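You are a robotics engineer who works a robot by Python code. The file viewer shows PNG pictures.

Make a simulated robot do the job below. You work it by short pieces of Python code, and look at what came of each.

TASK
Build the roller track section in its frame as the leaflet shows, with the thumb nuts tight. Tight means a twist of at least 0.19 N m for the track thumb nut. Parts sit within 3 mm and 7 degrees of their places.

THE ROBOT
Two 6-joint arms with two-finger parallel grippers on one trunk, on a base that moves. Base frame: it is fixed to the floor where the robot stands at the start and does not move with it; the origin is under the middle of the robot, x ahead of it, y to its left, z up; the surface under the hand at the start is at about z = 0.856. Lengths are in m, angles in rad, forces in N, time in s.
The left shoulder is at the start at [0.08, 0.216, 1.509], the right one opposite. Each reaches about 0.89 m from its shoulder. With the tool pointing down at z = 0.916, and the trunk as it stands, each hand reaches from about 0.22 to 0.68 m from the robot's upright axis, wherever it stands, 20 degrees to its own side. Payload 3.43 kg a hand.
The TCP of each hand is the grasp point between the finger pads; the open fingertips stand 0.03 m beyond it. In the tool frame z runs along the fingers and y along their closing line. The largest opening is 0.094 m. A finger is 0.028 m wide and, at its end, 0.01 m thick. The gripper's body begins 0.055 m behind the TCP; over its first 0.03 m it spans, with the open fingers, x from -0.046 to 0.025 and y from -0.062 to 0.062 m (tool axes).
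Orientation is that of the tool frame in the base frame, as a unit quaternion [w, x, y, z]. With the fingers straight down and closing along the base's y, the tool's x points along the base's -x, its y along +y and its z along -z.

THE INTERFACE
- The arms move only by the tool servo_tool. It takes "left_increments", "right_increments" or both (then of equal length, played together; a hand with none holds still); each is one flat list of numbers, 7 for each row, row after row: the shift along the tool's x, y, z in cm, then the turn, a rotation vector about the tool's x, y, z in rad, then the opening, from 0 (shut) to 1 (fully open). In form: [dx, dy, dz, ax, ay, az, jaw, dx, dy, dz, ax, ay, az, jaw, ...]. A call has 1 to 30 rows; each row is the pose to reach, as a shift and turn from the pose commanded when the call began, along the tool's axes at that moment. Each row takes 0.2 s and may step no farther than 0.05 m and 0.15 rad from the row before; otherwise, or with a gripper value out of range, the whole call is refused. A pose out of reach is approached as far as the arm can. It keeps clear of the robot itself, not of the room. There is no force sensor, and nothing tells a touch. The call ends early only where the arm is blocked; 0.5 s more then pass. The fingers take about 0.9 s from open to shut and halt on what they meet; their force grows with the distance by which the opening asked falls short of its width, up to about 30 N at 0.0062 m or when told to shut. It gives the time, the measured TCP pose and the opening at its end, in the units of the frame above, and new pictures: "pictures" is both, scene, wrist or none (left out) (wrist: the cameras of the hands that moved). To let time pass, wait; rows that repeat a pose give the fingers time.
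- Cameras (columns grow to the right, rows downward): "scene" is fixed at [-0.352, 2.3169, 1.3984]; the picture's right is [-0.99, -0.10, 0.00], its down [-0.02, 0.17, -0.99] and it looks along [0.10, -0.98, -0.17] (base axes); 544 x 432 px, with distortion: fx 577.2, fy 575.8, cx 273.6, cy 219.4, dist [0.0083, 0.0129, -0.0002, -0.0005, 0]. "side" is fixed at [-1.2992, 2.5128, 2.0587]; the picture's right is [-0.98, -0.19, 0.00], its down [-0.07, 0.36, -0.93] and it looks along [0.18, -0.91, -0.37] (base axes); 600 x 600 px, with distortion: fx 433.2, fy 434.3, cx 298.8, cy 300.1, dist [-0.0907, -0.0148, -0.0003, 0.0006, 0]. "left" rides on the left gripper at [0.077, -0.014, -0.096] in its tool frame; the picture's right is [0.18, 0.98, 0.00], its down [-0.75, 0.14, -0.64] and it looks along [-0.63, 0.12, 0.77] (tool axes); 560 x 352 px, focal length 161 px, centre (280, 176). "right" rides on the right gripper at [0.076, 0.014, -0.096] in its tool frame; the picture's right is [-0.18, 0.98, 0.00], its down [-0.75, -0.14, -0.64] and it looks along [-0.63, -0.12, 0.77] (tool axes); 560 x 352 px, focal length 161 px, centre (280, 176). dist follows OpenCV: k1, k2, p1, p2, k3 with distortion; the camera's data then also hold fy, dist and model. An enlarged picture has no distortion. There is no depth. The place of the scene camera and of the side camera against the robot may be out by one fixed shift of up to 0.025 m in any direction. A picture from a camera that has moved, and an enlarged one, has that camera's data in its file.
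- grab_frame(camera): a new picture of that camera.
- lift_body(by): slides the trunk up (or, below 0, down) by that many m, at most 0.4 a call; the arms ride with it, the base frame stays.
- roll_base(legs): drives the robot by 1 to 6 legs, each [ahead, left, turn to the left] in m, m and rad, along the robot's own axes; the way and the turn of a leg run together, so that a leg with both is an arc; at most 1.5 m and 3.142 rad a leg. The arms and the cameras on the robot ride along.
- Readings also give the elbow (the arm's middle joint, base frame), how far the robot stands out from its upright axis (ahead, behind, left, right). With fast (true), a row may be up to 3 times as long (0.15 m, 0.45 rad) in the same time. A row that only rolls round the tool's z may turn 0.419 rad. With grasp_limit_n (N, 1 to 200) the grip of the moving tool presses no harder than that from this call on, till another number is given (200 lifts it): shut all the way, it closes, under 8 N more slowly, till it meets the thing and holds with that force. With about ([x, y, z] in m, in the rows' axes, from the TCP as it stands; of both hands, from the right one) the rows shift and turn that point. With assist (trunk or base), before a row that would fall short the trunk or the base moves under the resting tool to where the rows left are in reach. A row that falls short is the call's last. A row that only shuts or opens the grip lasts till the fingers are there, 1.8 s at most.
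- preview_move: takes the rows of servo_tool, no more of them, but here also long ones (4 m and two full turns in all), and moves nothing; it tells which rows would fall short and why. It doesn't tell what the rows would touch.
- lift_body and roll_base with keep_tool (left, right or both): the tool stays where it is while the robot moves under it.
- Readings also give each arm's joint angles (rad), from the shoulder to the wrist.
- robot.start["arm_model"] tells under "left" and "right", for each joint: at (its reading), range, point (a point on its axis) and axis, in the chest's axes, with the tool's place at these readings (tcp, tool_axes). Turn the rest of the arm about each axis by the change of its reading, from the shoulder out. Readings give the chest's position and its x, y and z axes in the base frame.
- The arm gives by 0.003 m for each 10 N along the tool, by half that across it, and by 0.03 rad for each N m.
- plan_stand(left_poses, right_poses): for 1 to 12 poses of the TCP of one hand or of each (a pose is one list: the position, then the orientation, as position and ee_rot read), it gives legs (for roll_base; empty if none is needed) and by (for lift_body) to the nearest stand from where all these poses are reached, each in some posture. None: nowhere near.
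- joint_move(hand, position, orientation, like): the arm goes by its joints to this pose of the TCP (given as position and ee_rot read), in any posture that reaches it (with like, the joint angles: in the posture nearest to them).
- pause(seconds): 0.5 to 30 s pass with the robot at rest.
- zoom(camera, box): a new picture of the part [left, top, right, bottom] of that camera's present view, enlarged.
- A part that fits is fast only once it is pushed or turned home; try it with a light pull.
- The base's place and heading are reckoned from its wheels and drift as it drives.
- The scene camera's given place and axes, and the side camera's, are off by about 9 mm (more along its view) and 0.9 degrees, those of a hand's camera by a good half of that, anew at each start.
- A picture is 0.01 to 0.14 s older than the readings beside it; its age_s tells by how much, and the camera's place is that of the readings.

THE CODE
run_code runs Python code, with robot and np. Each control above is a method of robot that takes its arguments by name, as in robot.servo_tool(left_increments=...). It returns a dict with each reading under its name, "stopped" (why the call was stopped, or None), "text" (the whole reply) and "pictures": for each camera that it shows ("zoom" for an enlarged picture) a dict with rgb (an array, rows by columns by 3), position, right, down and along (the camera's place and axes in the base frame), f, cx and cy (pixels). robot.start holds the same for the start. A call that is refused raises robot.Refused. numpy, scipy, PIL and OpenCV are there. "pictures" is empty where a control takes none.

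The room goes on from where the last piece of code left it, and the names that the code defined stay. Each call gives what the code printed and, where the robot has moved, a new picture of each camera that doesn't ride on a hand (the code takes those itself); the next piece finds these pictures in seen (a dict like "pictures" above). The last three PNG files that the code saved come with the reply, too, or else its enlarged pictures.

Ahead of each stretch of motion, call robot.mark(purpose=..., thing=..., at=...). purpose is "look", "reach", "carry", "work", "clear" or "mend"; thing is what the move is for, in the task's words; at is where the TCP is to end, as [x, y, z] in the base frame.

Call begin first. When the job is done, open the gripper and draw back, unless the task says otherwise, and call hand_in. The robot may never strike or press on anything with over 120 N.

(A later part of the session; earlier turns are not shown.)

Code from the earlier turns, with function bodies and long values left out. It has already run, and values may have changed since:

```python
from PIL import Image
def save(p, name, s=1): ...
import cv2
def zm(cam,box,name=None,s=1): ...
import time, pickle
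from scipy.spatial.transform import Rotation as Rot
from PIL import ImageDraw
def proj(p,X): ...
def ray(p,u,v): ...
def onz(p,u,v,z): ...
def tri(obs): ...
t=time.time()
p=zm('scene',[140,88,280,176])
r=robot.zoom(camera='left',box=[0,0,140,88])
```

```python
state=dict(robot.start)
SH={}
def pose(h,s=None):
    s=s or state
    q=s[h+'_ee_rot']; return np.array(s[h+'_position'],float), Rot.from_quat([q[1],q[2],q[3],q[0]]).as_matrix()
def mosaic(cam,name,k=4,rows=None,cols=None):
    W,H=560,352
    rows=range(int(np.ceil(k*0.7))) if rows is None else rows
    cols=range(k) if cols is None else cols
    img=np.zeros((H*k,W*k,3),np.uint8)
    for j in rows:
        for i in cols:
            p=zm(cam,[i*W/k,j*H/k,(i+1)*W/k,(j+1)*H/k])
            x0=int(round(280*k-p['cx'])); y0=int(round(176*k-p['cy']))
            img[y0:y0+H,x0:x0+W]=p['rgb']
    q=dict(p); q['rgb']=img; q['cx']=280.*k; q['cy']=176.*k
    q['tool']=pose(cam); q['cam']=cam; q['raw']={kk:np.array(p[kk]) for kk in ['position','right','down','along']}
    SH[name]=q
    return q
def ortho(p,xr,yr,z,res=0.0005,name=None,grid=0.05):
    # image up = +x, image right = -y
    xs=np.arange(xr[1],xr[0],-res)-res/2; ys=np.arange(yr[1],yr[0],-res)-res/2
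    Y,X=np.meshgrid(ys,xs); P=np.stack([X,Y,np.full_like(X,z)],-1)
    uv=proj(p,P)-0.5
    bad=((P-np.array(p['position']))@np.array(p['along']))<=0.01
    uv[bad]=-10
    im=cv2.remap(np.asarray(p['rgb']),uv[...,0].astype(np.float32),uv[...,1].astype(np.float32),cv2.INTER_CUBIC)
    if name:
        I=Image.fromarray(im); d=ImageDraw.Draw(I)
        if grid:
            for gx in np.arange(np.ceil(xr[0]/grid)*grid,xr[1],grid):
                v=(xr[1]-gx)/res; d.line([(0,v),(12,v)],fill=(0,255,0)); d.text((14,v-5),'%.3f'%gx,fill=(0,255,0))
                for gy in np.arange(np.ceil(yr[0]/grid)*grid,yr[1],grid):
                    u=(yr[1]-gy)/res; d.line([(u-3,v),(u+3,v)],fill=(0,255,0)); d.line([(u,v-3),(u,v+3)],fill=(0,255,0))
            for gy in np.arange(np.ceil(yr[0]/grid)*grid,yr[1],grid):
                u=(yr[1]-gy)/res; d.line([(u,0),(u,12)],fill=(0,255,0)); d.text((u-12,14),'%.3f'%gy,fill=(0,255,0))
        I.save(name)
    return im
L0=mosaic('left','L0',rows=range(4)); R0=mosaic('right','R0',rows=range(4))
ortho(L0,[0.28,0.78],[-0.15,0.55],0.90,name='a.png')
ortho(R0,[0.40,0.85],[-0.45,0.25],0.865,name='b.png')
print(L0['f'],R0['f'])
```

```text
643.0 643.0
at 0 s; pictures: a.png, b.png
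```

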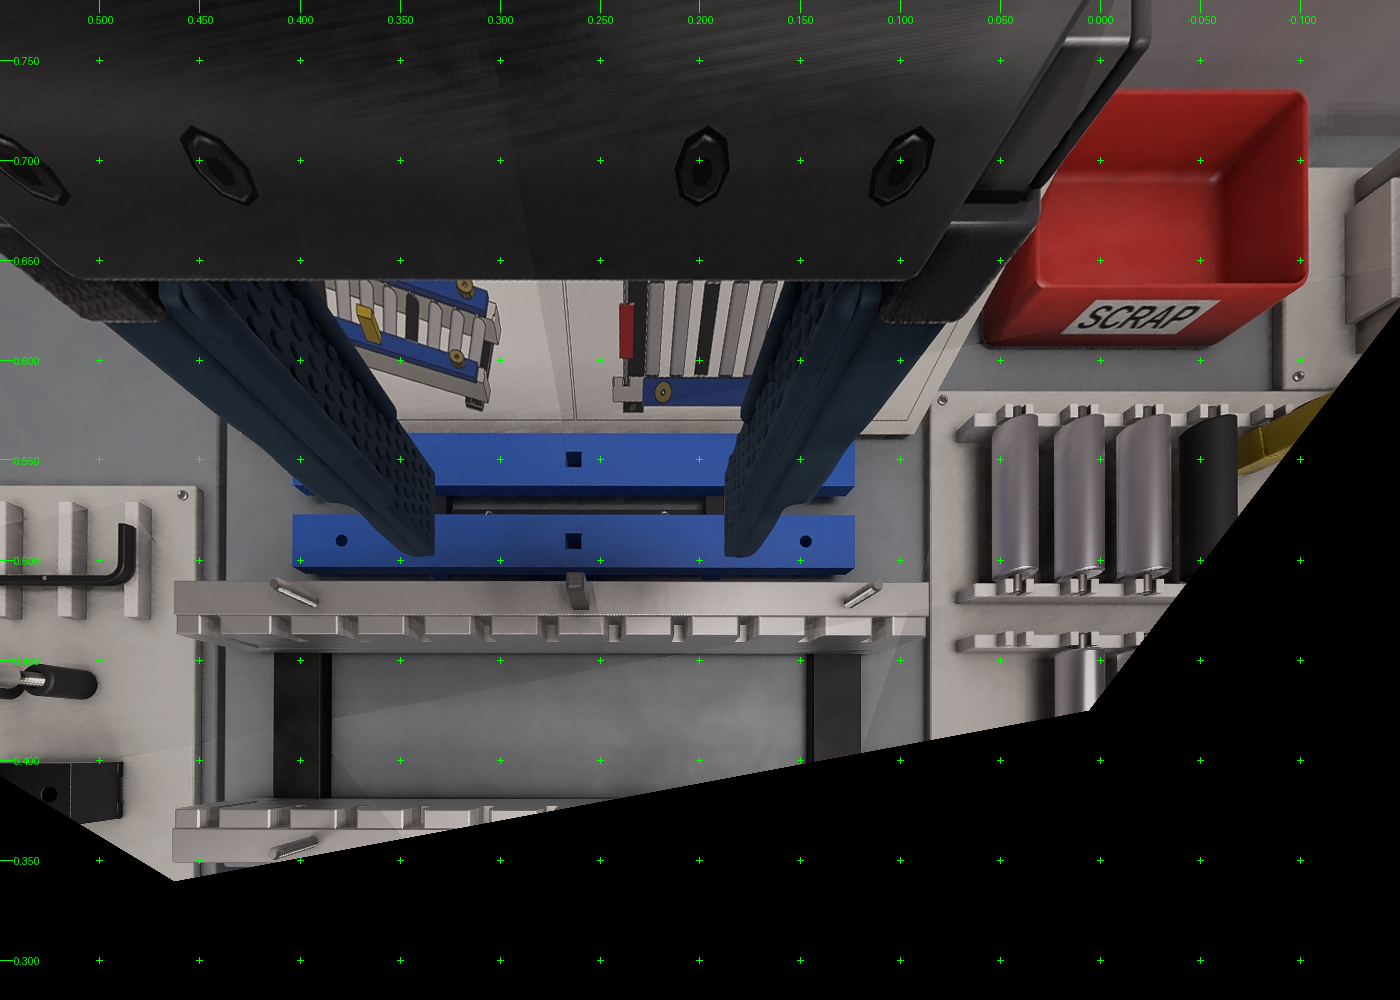

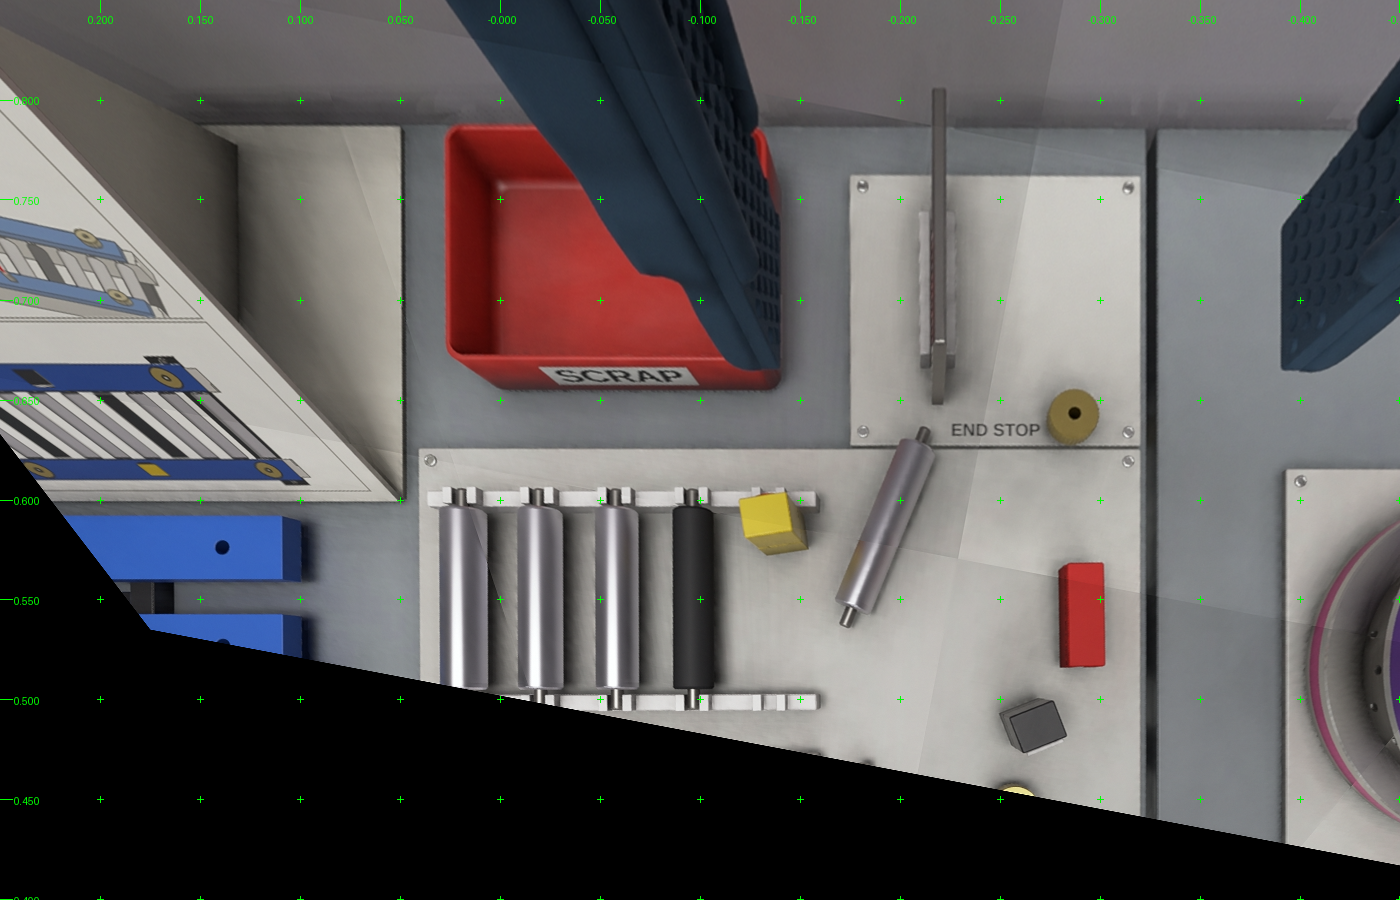

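```python
def crop(p,box,name=None,s=1,pts=None,step=50):
    x0,y0,x1,y1=[int(b) for b in box]
    I=Image.fromarray(np.asarray(p['rgb'])).crop((x0,y0,x1,y1)).resize((int((x1-x0)*s),int((y1-y0)*s)),Image.BICUBIC)
    d=ImageDraw.Draw(I)
    if step:
        for u in range((x0//step+1)*step,x1,step):
            d.line([((u-x0)*s,0),((u-x0)*s,8)],fill=(0,255,0)); d.text(((u-x0)*s-10,9),str(u),fill=(0,255,0))
        for v in range((y0//step+1)*step,y1,step):
            d.line([(0,(v-y0)*s),(8,(v-y0)*s)],fill=(0,255,0)); d.text((10,(v-y0)*s-5),str(v),fill=(0,255,0))
    if pts is not None:
        for u,v in pts:
            a,b=(u-x0)*s,(v-y0)*s
            d.line([(a-4,b),(a+4,b)],fill=(255,0,255)); d.line([(a,b-4),(a,b+4)],fill=(255,0,255))
    if name: I.save(name)
    return I
def fmos(cam,box,name,k=6):
    # mosaic of a fixed camera, resampled into the first tile's (undistorted) frame
    W,H=(544,435) if cam=='scene' else (600,600)
    w,h=W/k,H/k
    tiles=[]
    y=box[1]
    while y<box[3]:
        x=box[0]
        while x<box[2]:
            tiles.append(zm(cam,[x,y,x+w,y+h])); x+=w*0.9
        y+=h*0.9
    f=tiles[0]['f']
    us=[];vs=[]
    for t in tiles:
        hh,ww=t['rgb'].shape[:2]
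        us+=[(-t['cx'])*f/t['f'],(ww-t['cx'])*f/t['f']]; vs+=[(-t['cy'])*f/t['f'],(hh-t['cy'])*f/t['f']]
    cx=-np.floor(min(us)); cy=-np.floor(min(vs)); WW=int(max(us)+cx); HH=int(max(vs)+cy)
    img=np.zeros((HH,WW,3),np.uint8)
    U,V=np.meshgrid(np.arange(WW)+.5,np.arange(HH)+.5)
    for t in tiles:
        hh,ww=t['rgb'].shape[:2]
        u=((U-cx)*t['f']/f+t['cx']-.5).astype(np.float32); v=((V-cy)*t['f']/f+t['cy']-.5).astype(np.float32)
        m=(u>1)&(u<ww-2)&(v>1)&(v<hh-2)
        img[m]=cv2.remap(t['rgb'],u,v,cv2.INTER_CUBIC)[m]
    q=dict(tiles[0]); q.update(rgb=img,cx=cx,cy=cy,cam=cam); q['raw']={kk:np.array(q[kk]) for kk in ['position','right','down','along']}
    SH[name]=q; return q
S0=fmos('scene',[35,205,150,290],'S0'); D0=fmos('side',[65,270,160,350],'D0')
print(S0['rgb'].shape,S0['f'],D0['rgb'].shape,D0['f'])
crop(S0,[0,0,S0['rgb'].shape[1],S0['rgb'].shape[0]],'a.png',1.5)
crop(D0,[0,0,800,700],'b.png',1.7)
crop(R0,[560,450,1700,1000],'c.png',1.3)
```

```text
(828, 1032, 3) 3460.9 (600, 1112, 3) 2433.3
at 0 s; pictures: a.png, b.png, c.png
```

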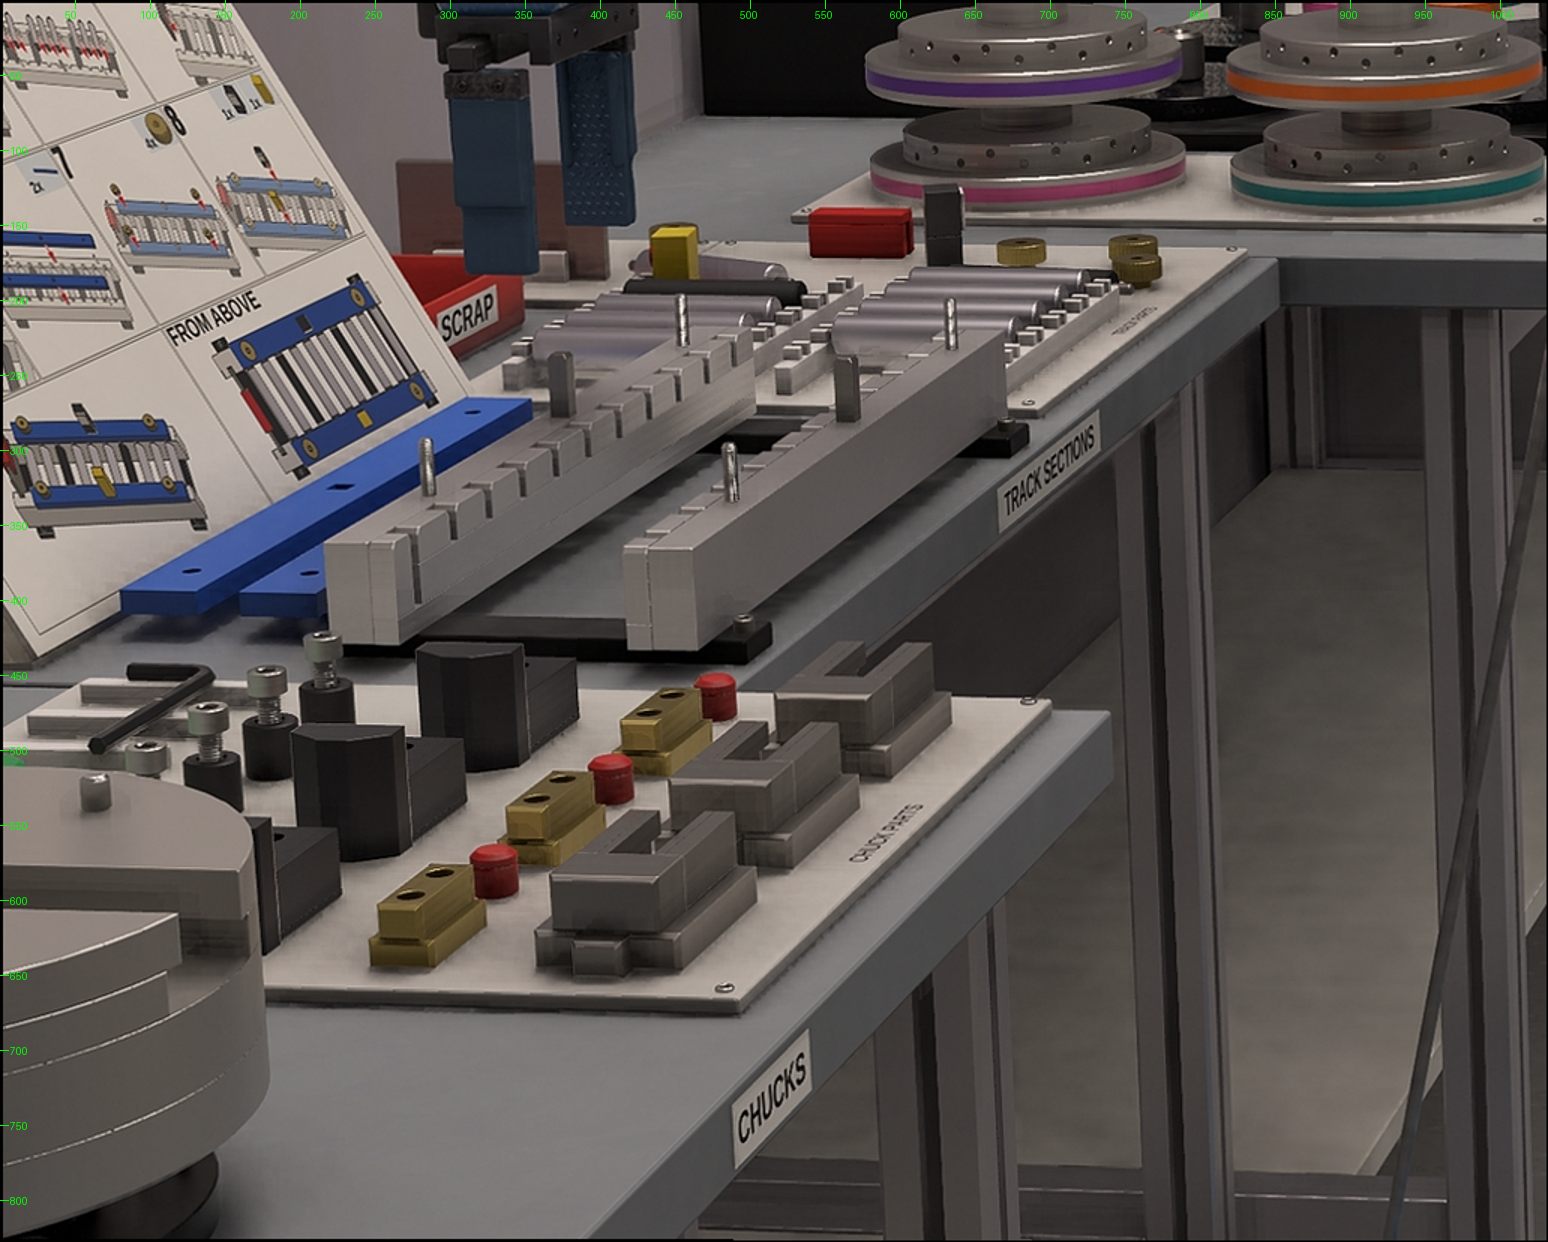

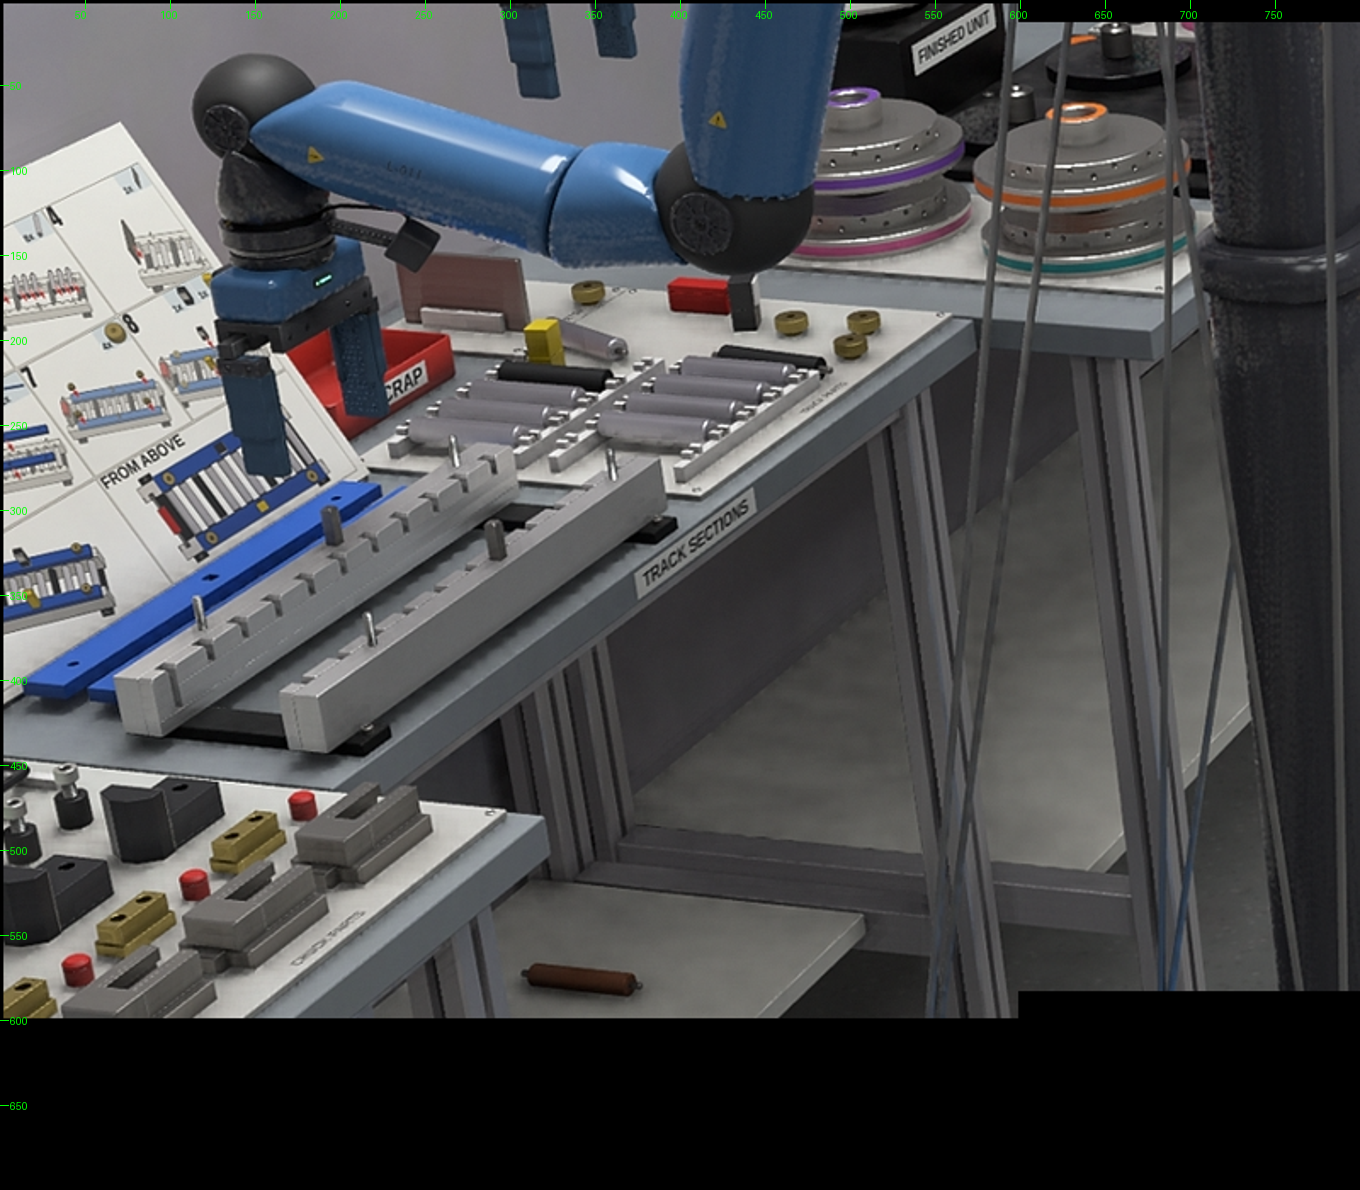

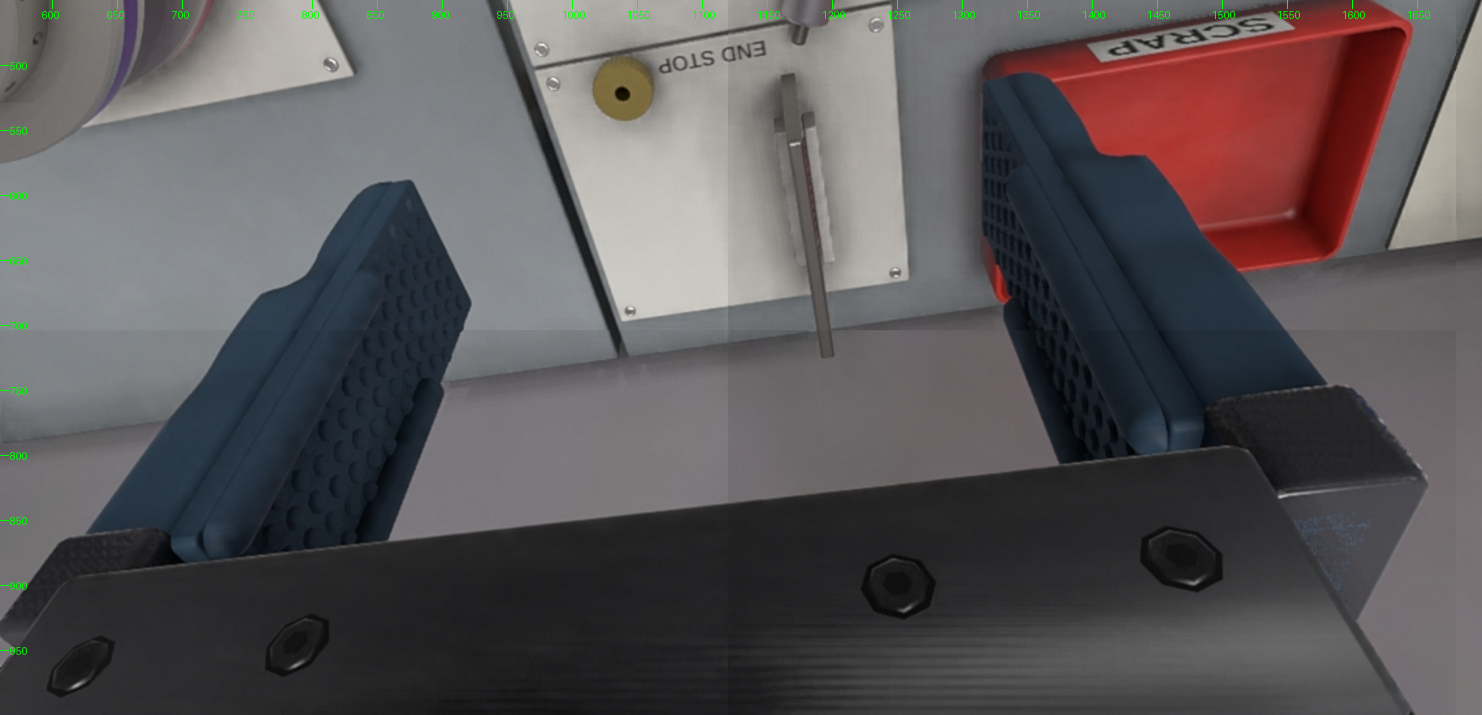

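```python
from scipy.optimize import least_squares
def o2p(p,u,v,xr,yr,z,res=0.0005): return tuple(proj(p,[xr[1]-v*res,yr[1]-u*res,z]))
lo=lambda u,v:('L0',)+o2p(L0,u,v,[0.28,0.78],[-0.15,0.55],0.90)
ro=lambda u,v:('R0',)+o2p(R0,u,v,[0.40,0.85],[-0.45,0.25],0.865)
so=lambda u,v:('S0',u/1.5,v/1.5)
do=lambda u,v:('D0',u/1.7,v/1.7)
OBS={
'FLb':[lo(314,603),so(429,495),do(202,629)],'FLt':[lo(274,583),so(426,438),do(197,596)],
'FRb':[lo(848,604),so(683,345),do(455,465)],'FRt':[lo(877,587),so(682,294),do(452,436)],
'NLb':[lo(314,842),so(731,501),do(373,645)],'NLt':[lo(274,856),so(729,443),do(369,613)],
'NRb':[so(951,349),do(614,479)],'NRt':[so(950,297),do(611,450)],
'FPt':[lo(575,579),so(561,353),do(330,508)],'NPt':[so(846,356),do(494,522)],
'fsS':[lo(573.5,459),so(341,487),do(211,577)],'fsR':[ro(222,547.5),so(472,412),do(336,498)],'fsL':[so(191,571),do(73,664)],
'nsL':[lo(341.5,540.5),so(309,573)],
'scrA':[lo(942,400),ro(430.5,460.5)],'scrB':[lo(1298.5,376.5),ro(863,431.5)],
'scrC':[ro(1128,461),so(731,242),do(632,291)],'scrD':[so(1028,402),do(696,490)],'scrE':[so(1232,249),do(941,314)],
'nut4':[ro(1074.5,413),do(588,286)],'plateN':[ro(939,342),do(521,257)],'plateF':[ro(939,89),so(397,160)],
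'sens':[ro(1035,724),so(944,185)],'yel':[ro(765,514),so(674,229),do(542,323)],
'red':[ro(1082,614),so(861,209),do(701,281)],
}
PL,RL=pose('left'); PR,RR=pose('right')
KN=[(PL+RL@[0,0.052,0.03],[so(502,274),do(268,475)]),(PL+RL@[0,-0.052,0.03],[so(600,224),do(366,415)]),
    (PR+RR@[0,0.052,0.03],[do(540,97)]),(PR+RR@[0,-0.052,0.03],[do(617,57)])]
def adj(p,d):
    R=Rot.from_rotvec(d[3:]).as_matrix(); q=dict(p)
    q['position']=p['raw']['position']+d[:3]
    for k in ['right','down','along']: q[k]=R@p['raw'][k]
    return q
names=list(OBS); cams=['L0','R0','S0','D0']
X0=np.array([tri([(SH[c],u,v) for c,u,v in OBS[n]])[0] for n in names])
def res(x):
    C={c:adj(SH[c],x[6*i:6*i+6]) for i,c in enumerate(cams)}; X=x[24:].reshape(-1,3); r=[]
    for n,P in zip(names,X):
        for c,u,v in OBS[n]: r+=list((proj(C[c],P)-[u,v])/1.0)
    for P,ob in KN:
        for c,u,v in ob: r+=list((proj(C[c],P)-[u,v])/1.5)
    for i,c in enumerate(cams):
        s=(0.003,0.006) if c[0] in 'LR' else (0.015,0.012)
        r+=list(x[6*i:6*i+3]/s[0])+list(x[6*i+3:6*i+6]/s[1])
    return np.array(r)
sol=least_squares(res,np.r_[np.zeros(24),X0.ravel()],x_scale=1e-3)
print(np.round(sol.x[:24].reshape(4,6),4)); print(np.sqrt(np.mean(sol.fun**2)),np.abs(sol.fun).max())
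for n,P in zip(names,sol.x[24:].reshape(-1,3)): print(n,np.round(P,4))
dn=[0,0,1,0]
r=robot.plan_stand(right_poses=[[0.70,-0.22,0.93]+dn,[0.70,-0.22,1.0]+dn,[0.42,0.44,0.95]+dn,[0.42,0.44,1.02]+dn,[0.36,-0.27,0.89]+dn,[0.64,-0.29,0.89]+dn,[0.48,0.39,0.94]+dn]); print(r['text'])
r=robot.plan_stand(left_poses=[[0.70,-0.22,0.93]+dn,[0.70,-0.22,1.0]+dn,[0.42,0.44,0.95]+dn,[0.42,0.44,1.02]+dn,[0.36,-0.27,0.89]+dn,[0.64,-0.29,0.89]+dn,[0.48,0.39,0.94]+dn]); print(r['text'])
```

```text
[[ 0.001  -0.0005  0.0009  0.0019 -0.004  -0.0007]
 [-0.0005 -0.0011  0.0011 -0.0023  0.0012 -0.0015]
 [-0.0091 -0.0136 -0.0022  0.0077 -0.0015 -0.0153]
 [-0.0002 -0.0015  0.0067 -0.0048  0.0062 -0.0069]]
0.3606266131862716 1.468138154371104
FLb [0.4814 0.3949 0.899 ]
FLt [0.4818 0.3944 0.9221]
FRb [0.4801 0.1252 0.8999]
FRt [0.4793 0.1254 0.9228]
NLb [0.3604 0.3943 0.8992]
NLt [0.3599 0.394  0.9222]
NRb [0.3598 0.1221 0.8992]
NRt [0.3589 0.1225 0.9225]
FPt [0.4815 0.2592 0.9261]
NPt [0.3594 0.2585 0.9265]
fsS [0.576  0.2671 0.8689]
fsR [0.5751 0.1326 0.8694]
fsL [0.5766 0.403  0.8687]
nsL [0.5288 0.4027 0.8688]
scrA [0.6228 0.0408 0.8547]
scrB [ 0.6384 -0.1822  0.853 ]
scrC [ 0.6226 -0.3194  0.8546]
scrD [0.3517 0.0408 0.8566]
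scrE [ 0.3523 -0.3204  0.8551]
nut4 [ 0.6416 -0.2888  0.8684]
plateN [ 0.6507 -0.2211  0.9179]
plateF [ 0.7597 -0.2212  0.9152]
sens [ 0.4887 -0.2645  0.8977]
yel [ 0.5842 -0.1423  0.8972]
red [ 0.5406 -0.2898  0.8797]
legs: [[0.075, 0.15, 0.0], [0.0, 0.0, 0.524]]
by: 0.0
legs: None
by: None
at 0 s; pictures: scene, side
```

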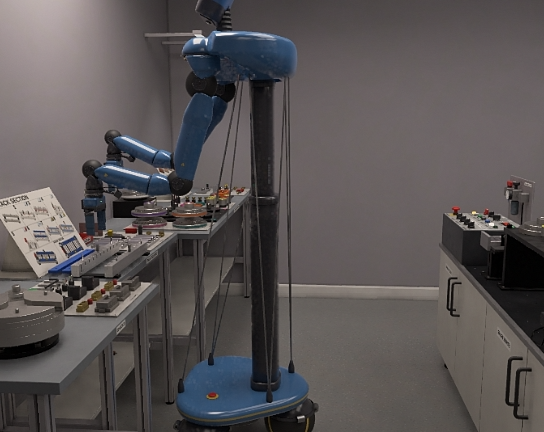

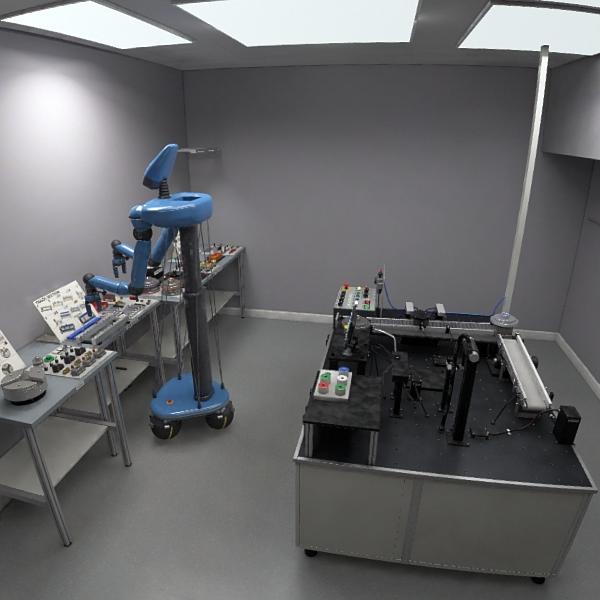

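```python
for i,c in enumerate(cams): SH[c]=adj(SH[c],sol.x[6*i:6*i+6])
L0,R0,S0,D0=[SH[c] for c in cams]
PTS=dict(zip(names,sol.x[24:].reshape(-1,3)))
ortho(L0,[0.33,0.62],[0.07,0.48],0.8992,res=0.00025,name='a.png',grid=0.02)
pb=zm('side',[110,340,260,470],'b.png',2)
pc=zm('scene',[110,330,330,432],'c.png',2)
```

```text
at 0 s; pictures: a.png, b.png, c.png
```

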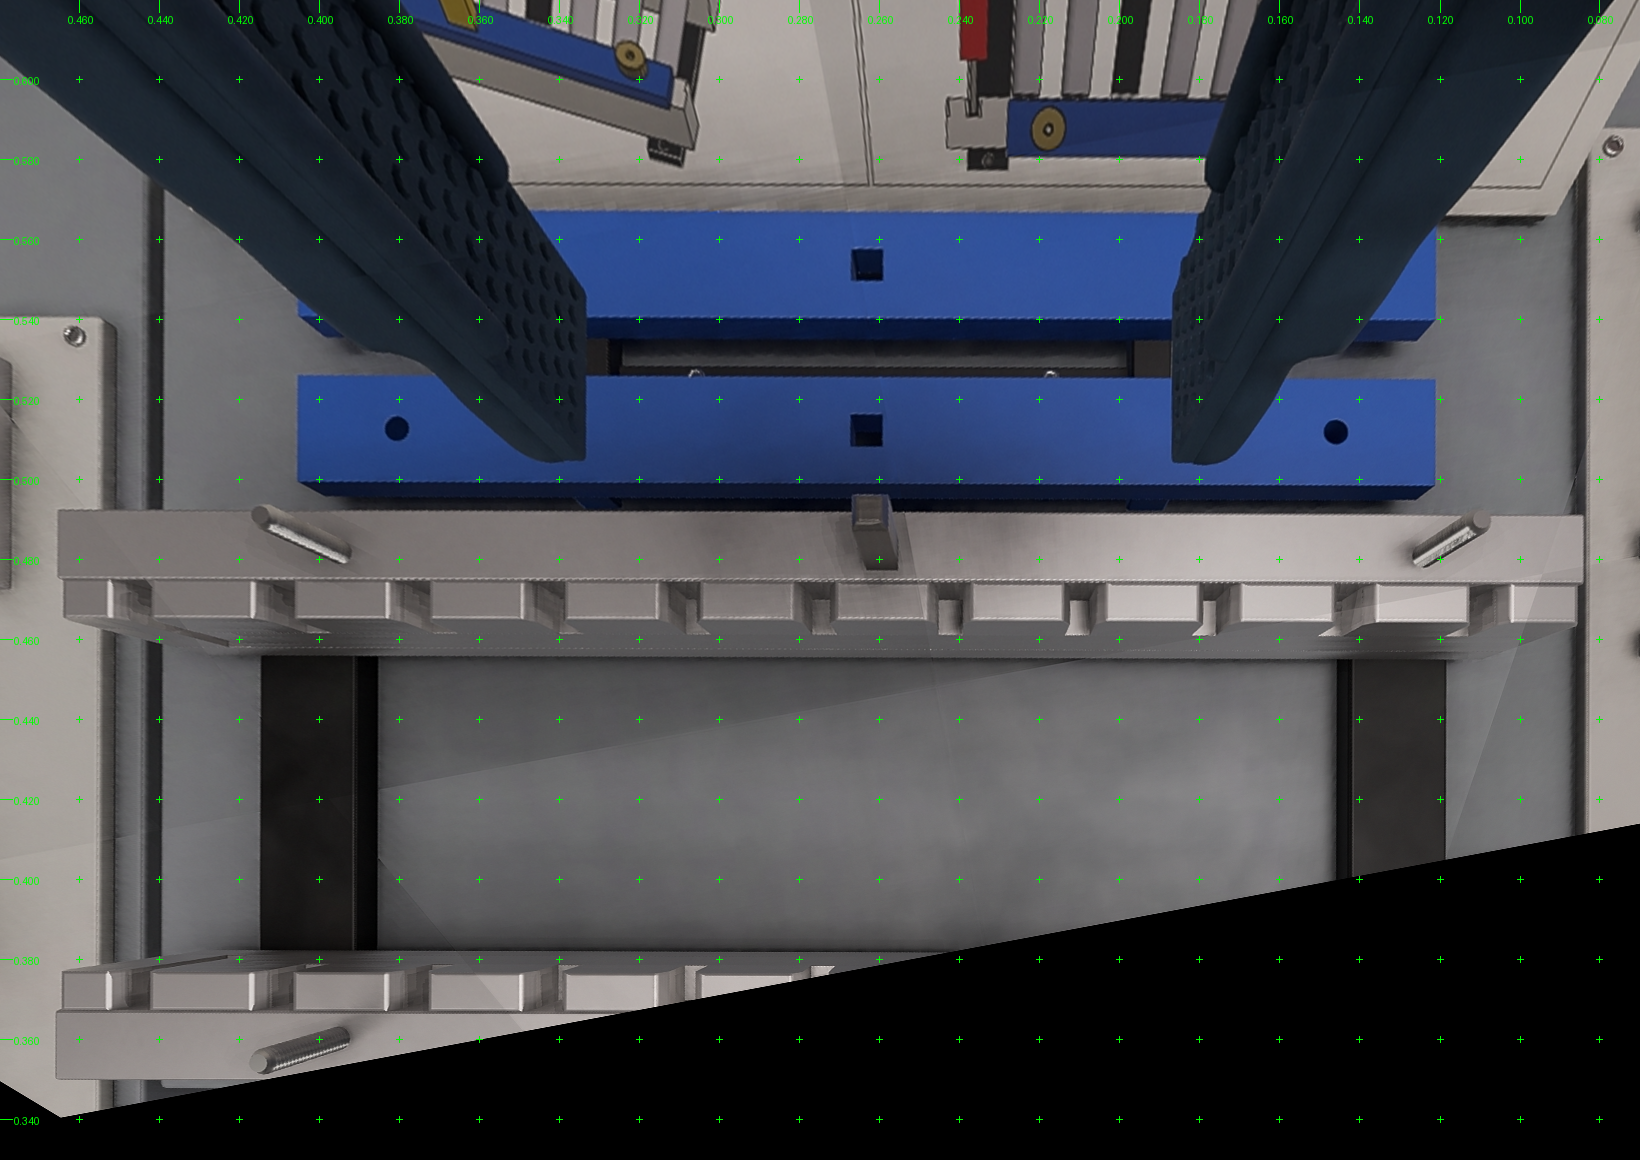

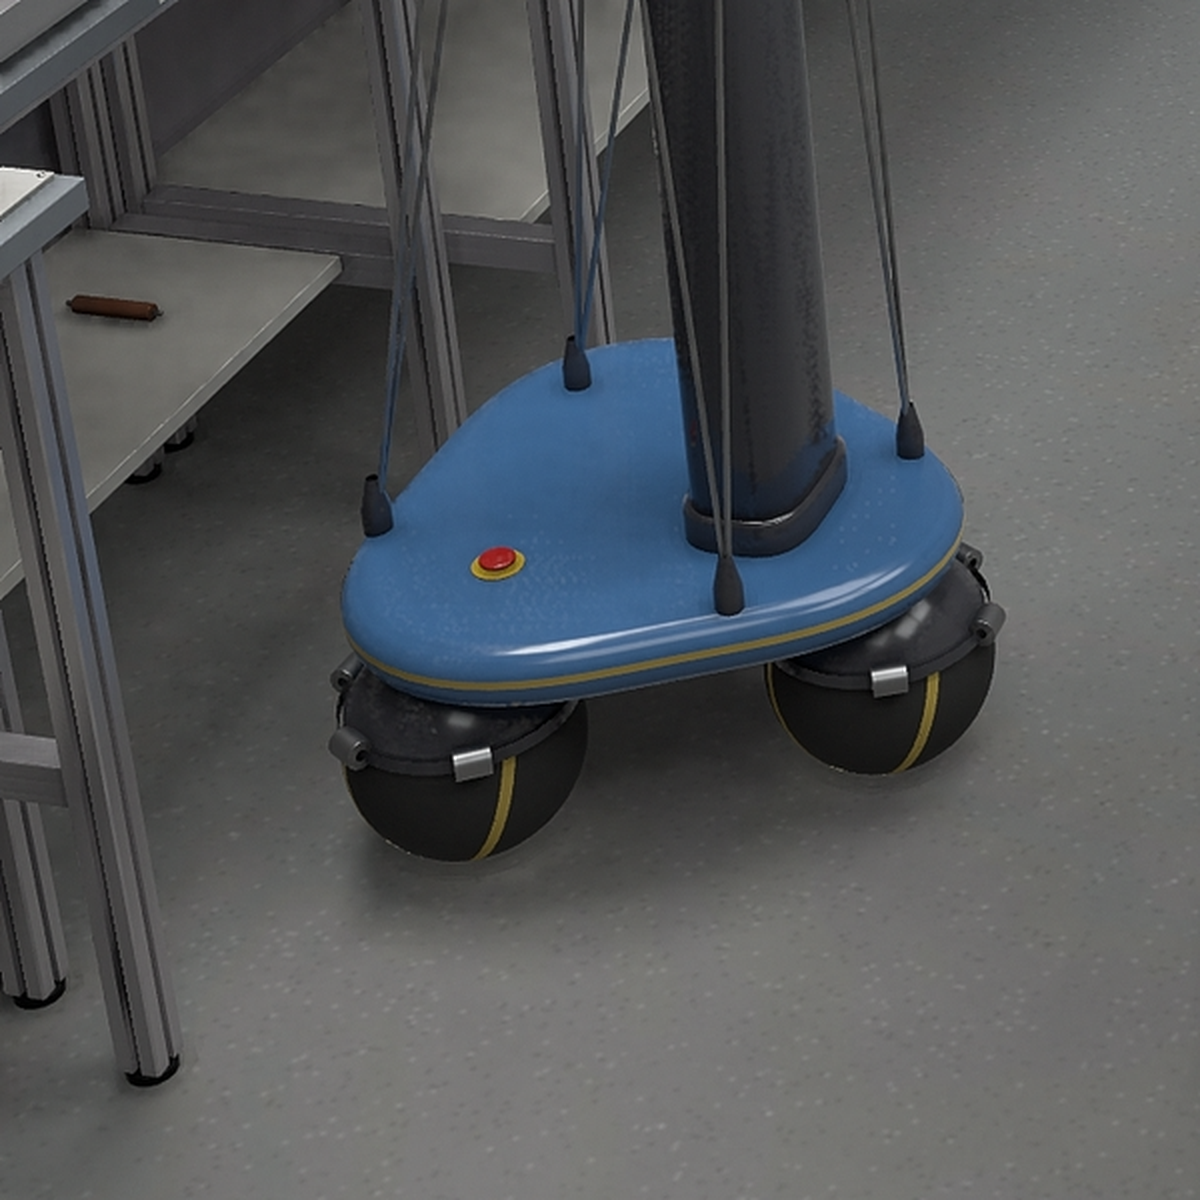

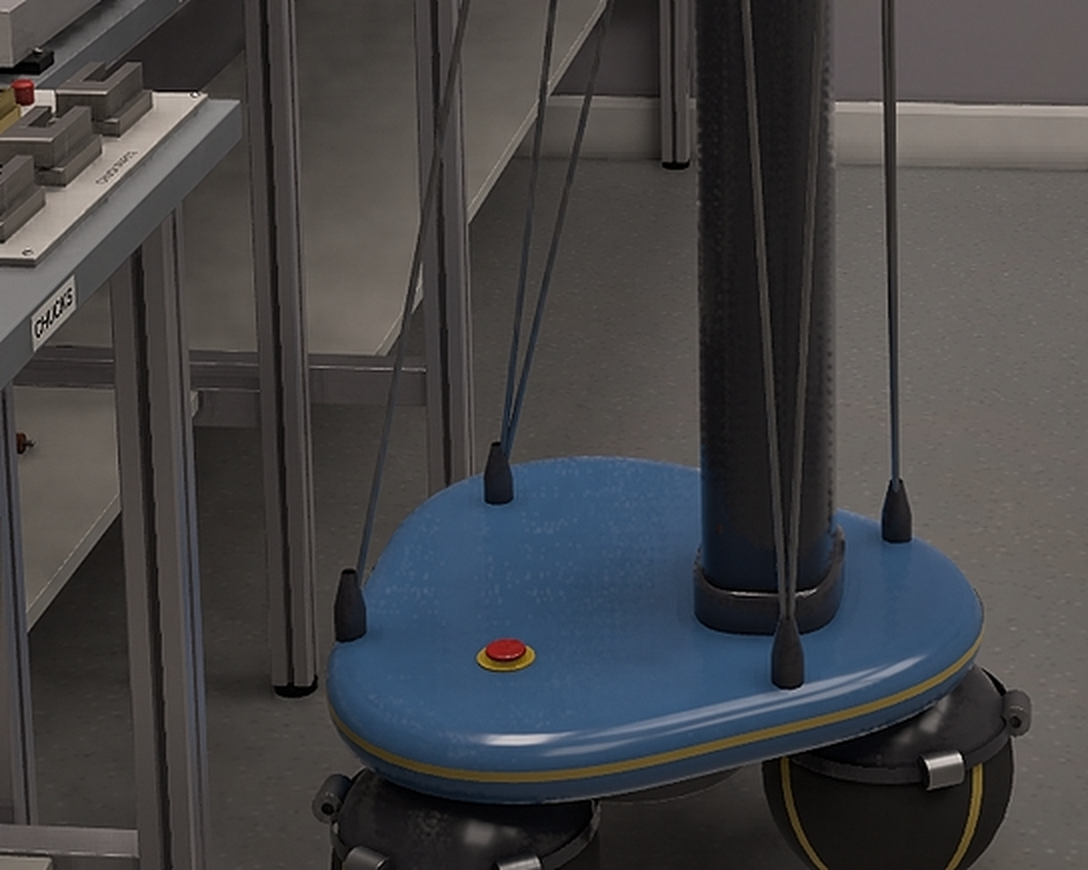

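```python
AM=robot.start['arm_model']
def fk(h,q):
    m=AM[h]; R=np.eye(3); t=np.zeros(3); pts=[]
    for i in range(7):
        a=np.array(m['axis'][i]); p=np.array(m['point'][i])
        pts.append(R@p+t)
        if np.linalg.norm(a)<.5: continue
        Ri=Rot.from_rotvec(a/np.linalg.norm(a)*(q[i]-m['at'][i])).as_matrix()
        t=R@(p-Ri@p)+t; R=R@Ri
    return R@np.array(m['tcp'])+t, R@np.array(m['tool_axes']).T, pts
RD=np.diag([-1.,1,-1])
def Ry(yaw,pitch=0,roll=0): # degrees: yaw about base z; pitch>0 points the fingers along the hand's forward (-tool x)
    return Rot.from_euler('z',yaw,degrees=True).as_matrix()@Rot.from_euler('x',roll,degrees=True).as_matrix()@Rot.from_euler('y',-pitch,degrees=True).as_matrix()@RD
def ik(h,P,R,base,q0=None,cz=1.5085):
    Rb=Rot.from_euler('z',base[2]).as_matrix(); Pc=Rb.T@(np.array(P)-[base[0],base[1],cz]); Rc=Rb.T@R
    idx=[0,1,3,4,5,6]; q0=np.array(AM[h]['at'] if q0 is None else q0,float)
    def f(x):
        q=q0.copy(); q[idx]=x; p,Rr,_=fk(h,q)
        return np.r_[p-Pc,0.2*Rot.from_matrix(Rc.T@Rr).as_rotvec()]
    s=least_squares(f,q0[idx]); q=q0.copy(); q[idx]=s.x
    return q,np.linalg.norm(s.fun)
for base in [(0,0.10,0.524),(0,0.12,0.436),(0.0,0.08,0.6)]:
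    print(base)
    for P in [(0.705,-0.221,0.925),(0.42,0.446,0.935),(0.42,0.446,1.0),(0.36,-0.27,0.885),(0.41,-0.02,0.89),(0.41,-0.02,0.99),(0.64,-0.29,0.885),(0.48,0.394,0.935),(0.36,0.124,0.935),(0.576,0.267,0.89)]:
        q,e=ik('right',P,Ry(0),base); print(P,np.round(q,2),round(e,4))
pts=[PR+RR@[sx*0.014,sy*0.047,0.03] for sx in(1,-1) for sy in (1,-1)]
R0n=adj(R0,np.zeros(6))
print(proj(R0n,pts))
a=crop(R0,[800,540,1000,740],None,3.5,proj(R0n,pts),20); b=crop(R0,[1260,470,1460,670],None,3.5,proj(R0n,pts),20)
def hcat(ims,name):
    I=Image.new('RGB',(sum(i.width for i in ims),max(i.height for i in ims))); x=0
    for i in ims: I.paste(i,(x,0)); x+=i.width
    I.save(name)
hcat([a,b],'a.png')
print(RR.T@(R0['raw']['position']-PR), RL.T@(L0['raw']['position']-PL))
print(onz(pb,152/2,1078/2,0),onz(pb,340/2,257/2,0.33),onz(pb,83/2,180/2,0.851))
```

```text
(0, 0.1, 0.524)
(0.705, -0.221, 0.925) [ 0.84  0.7   0.    0.58 -0.   -1.28 -0.32] 0.0
(0.42, 0.446, 0.935) [-0.59  0.64  0.    0.73  0.   -1.37  1.11] 0.0
(0.42, 0.446, 1.0) [-0.59  0.58  0.    1.04  0.   -1.62  1.11] 0.0
(0.36, -0.27, 0.885) [ 1.41 -0.17  0.    1.69 -0.   -1.51 -0.88] 0.0
(0.41, -0.02, 0.89) [ 0.41 -0.32  0.    1.83 -0.   -1.5   0.11] 0.0
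(0.41, -0.02, 0.99) [ 0.41 -0.33  0.    2.15 -0.   -1.82  0.11] 0.0
(0.64, -0.29, 0.885) [ 1.01  0.6   0.    0.62 -0.   -1.23 -0.48] 0.0
(0.48, 0.394, 0.935) [-0.44  0.57  0.    0.85  0.   -1.42  0.97] 0.0
(0.36, 0.124, 0.935) [-0.23 -0.29  0.    1.94  0.   -1.65  0.75] 0.0
(0.576, 0.267, 0.89) [-0.14  0.51  0.    0.8   0.   -1.32  0.67] 0.0
(0, 0.12, 0.436)
(0.705, -0.221, 0.925) [ 0.76  0.88  0.    0.22 -0.   -1.1  -0.32] 0.0007
(0.42, 0.446, 0.935) [-0.65  0.65  0.    0.71  0.   -1.36  1.09] 0.0
(0.42, 0.446, 1.0) [-0.65  0.59  0.    1.02  0.   -1.61  1.09] 0.0
(0.36, -0.27, 0.885) [ 1.3  -0.14  0.    1.65 -0.   -1.52 -0.86] 0.0
(0.41, -0.02, 0.89) [ 0.35 -0.29  0.    1.8  -0.   -1.51  0.09] 0.0
(0.41, -0.02, 0.99) [ 0.35 -0.29  0.    2.12 -0.   -1.83  0.09] 0.0
(0.64, -0.29, 0.885) [ 0.92  0.72  0.    0.39 -0.   -1.12 -0.48] 0.0
(0.48, 0.394, 0.935) [-0.51  0.59  0.    0.83  0.   -1.41  0.94] 0.0
(0.36, 0.124, 0.935) [-0.26 -0.27  0.    1.93  0.   -1.66  0.7 ] 0.0
(0.576, 0.267, 0.89) [-0.21  0.55  0.    0.74  0.   -1.29  0.64] 0.0
(0.0, 0.08, 0.6)
(0.705, -0.221, 0.925) [ 0.91  0.63  0.    0.72 -0.   -1.34 -0.31] 0.0
(0.42, 0.446, 0.935) [-0.53  0.64  0.    0.72  0.   -1.37  1.13] 0.0
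(0.42, 0.446, 1.0) [-0.53  0.59  0.    1.03  0.   -1.62  1.13] 0.0
(0.36, -0.27, 0.885) [-1.64 -1.37  0.    1.71  0.   -0.34  2.24] 0.0
(0.41, -0.02, 0.89) [ 0.45 -0.35  0.    1.85 -0.   -1.5   0.15] 0.0
(0.41, -0.02, 0.99) [ 0.45 -0.36  0.    2.17 -0.   -1.81  0.15] 0.0
(0.64, -0.29, 0.885) [ 1.08  0.54  0.    0.74 -0.   -1.28 -0.48] 0.0
(0.48, 0.394, 0.935) [-0.39  0.56  0.    0.86  0.   -1.43  0.99] 0.0
(0.36, 0.124, 0.935) [-0.2  -0.3   0.    1.95  0.   -1.65  0.8 ] 0.0
(0.576, 0.267, 0.89) [-0.09  0.49  0.    0.84  0.   -1.33  0.69] 0.0
[[1331.2465643   509.71602427]
 [ 899.42579533  584.98499259]
 [1328.60107482  623.35964627]
 [ 944.47491821  682.42410097]]
[ 0.0753  0.0145 -0.0966] [ 0.07709385 -0.0147     -0.09684601]
[0.25330502 0.56562181 0.        ] [ 0.47413087 -0.22137618  0.33      ] [0.19178837 0.5334485  0.851     ]
at 0 s; pictures: a.png
```

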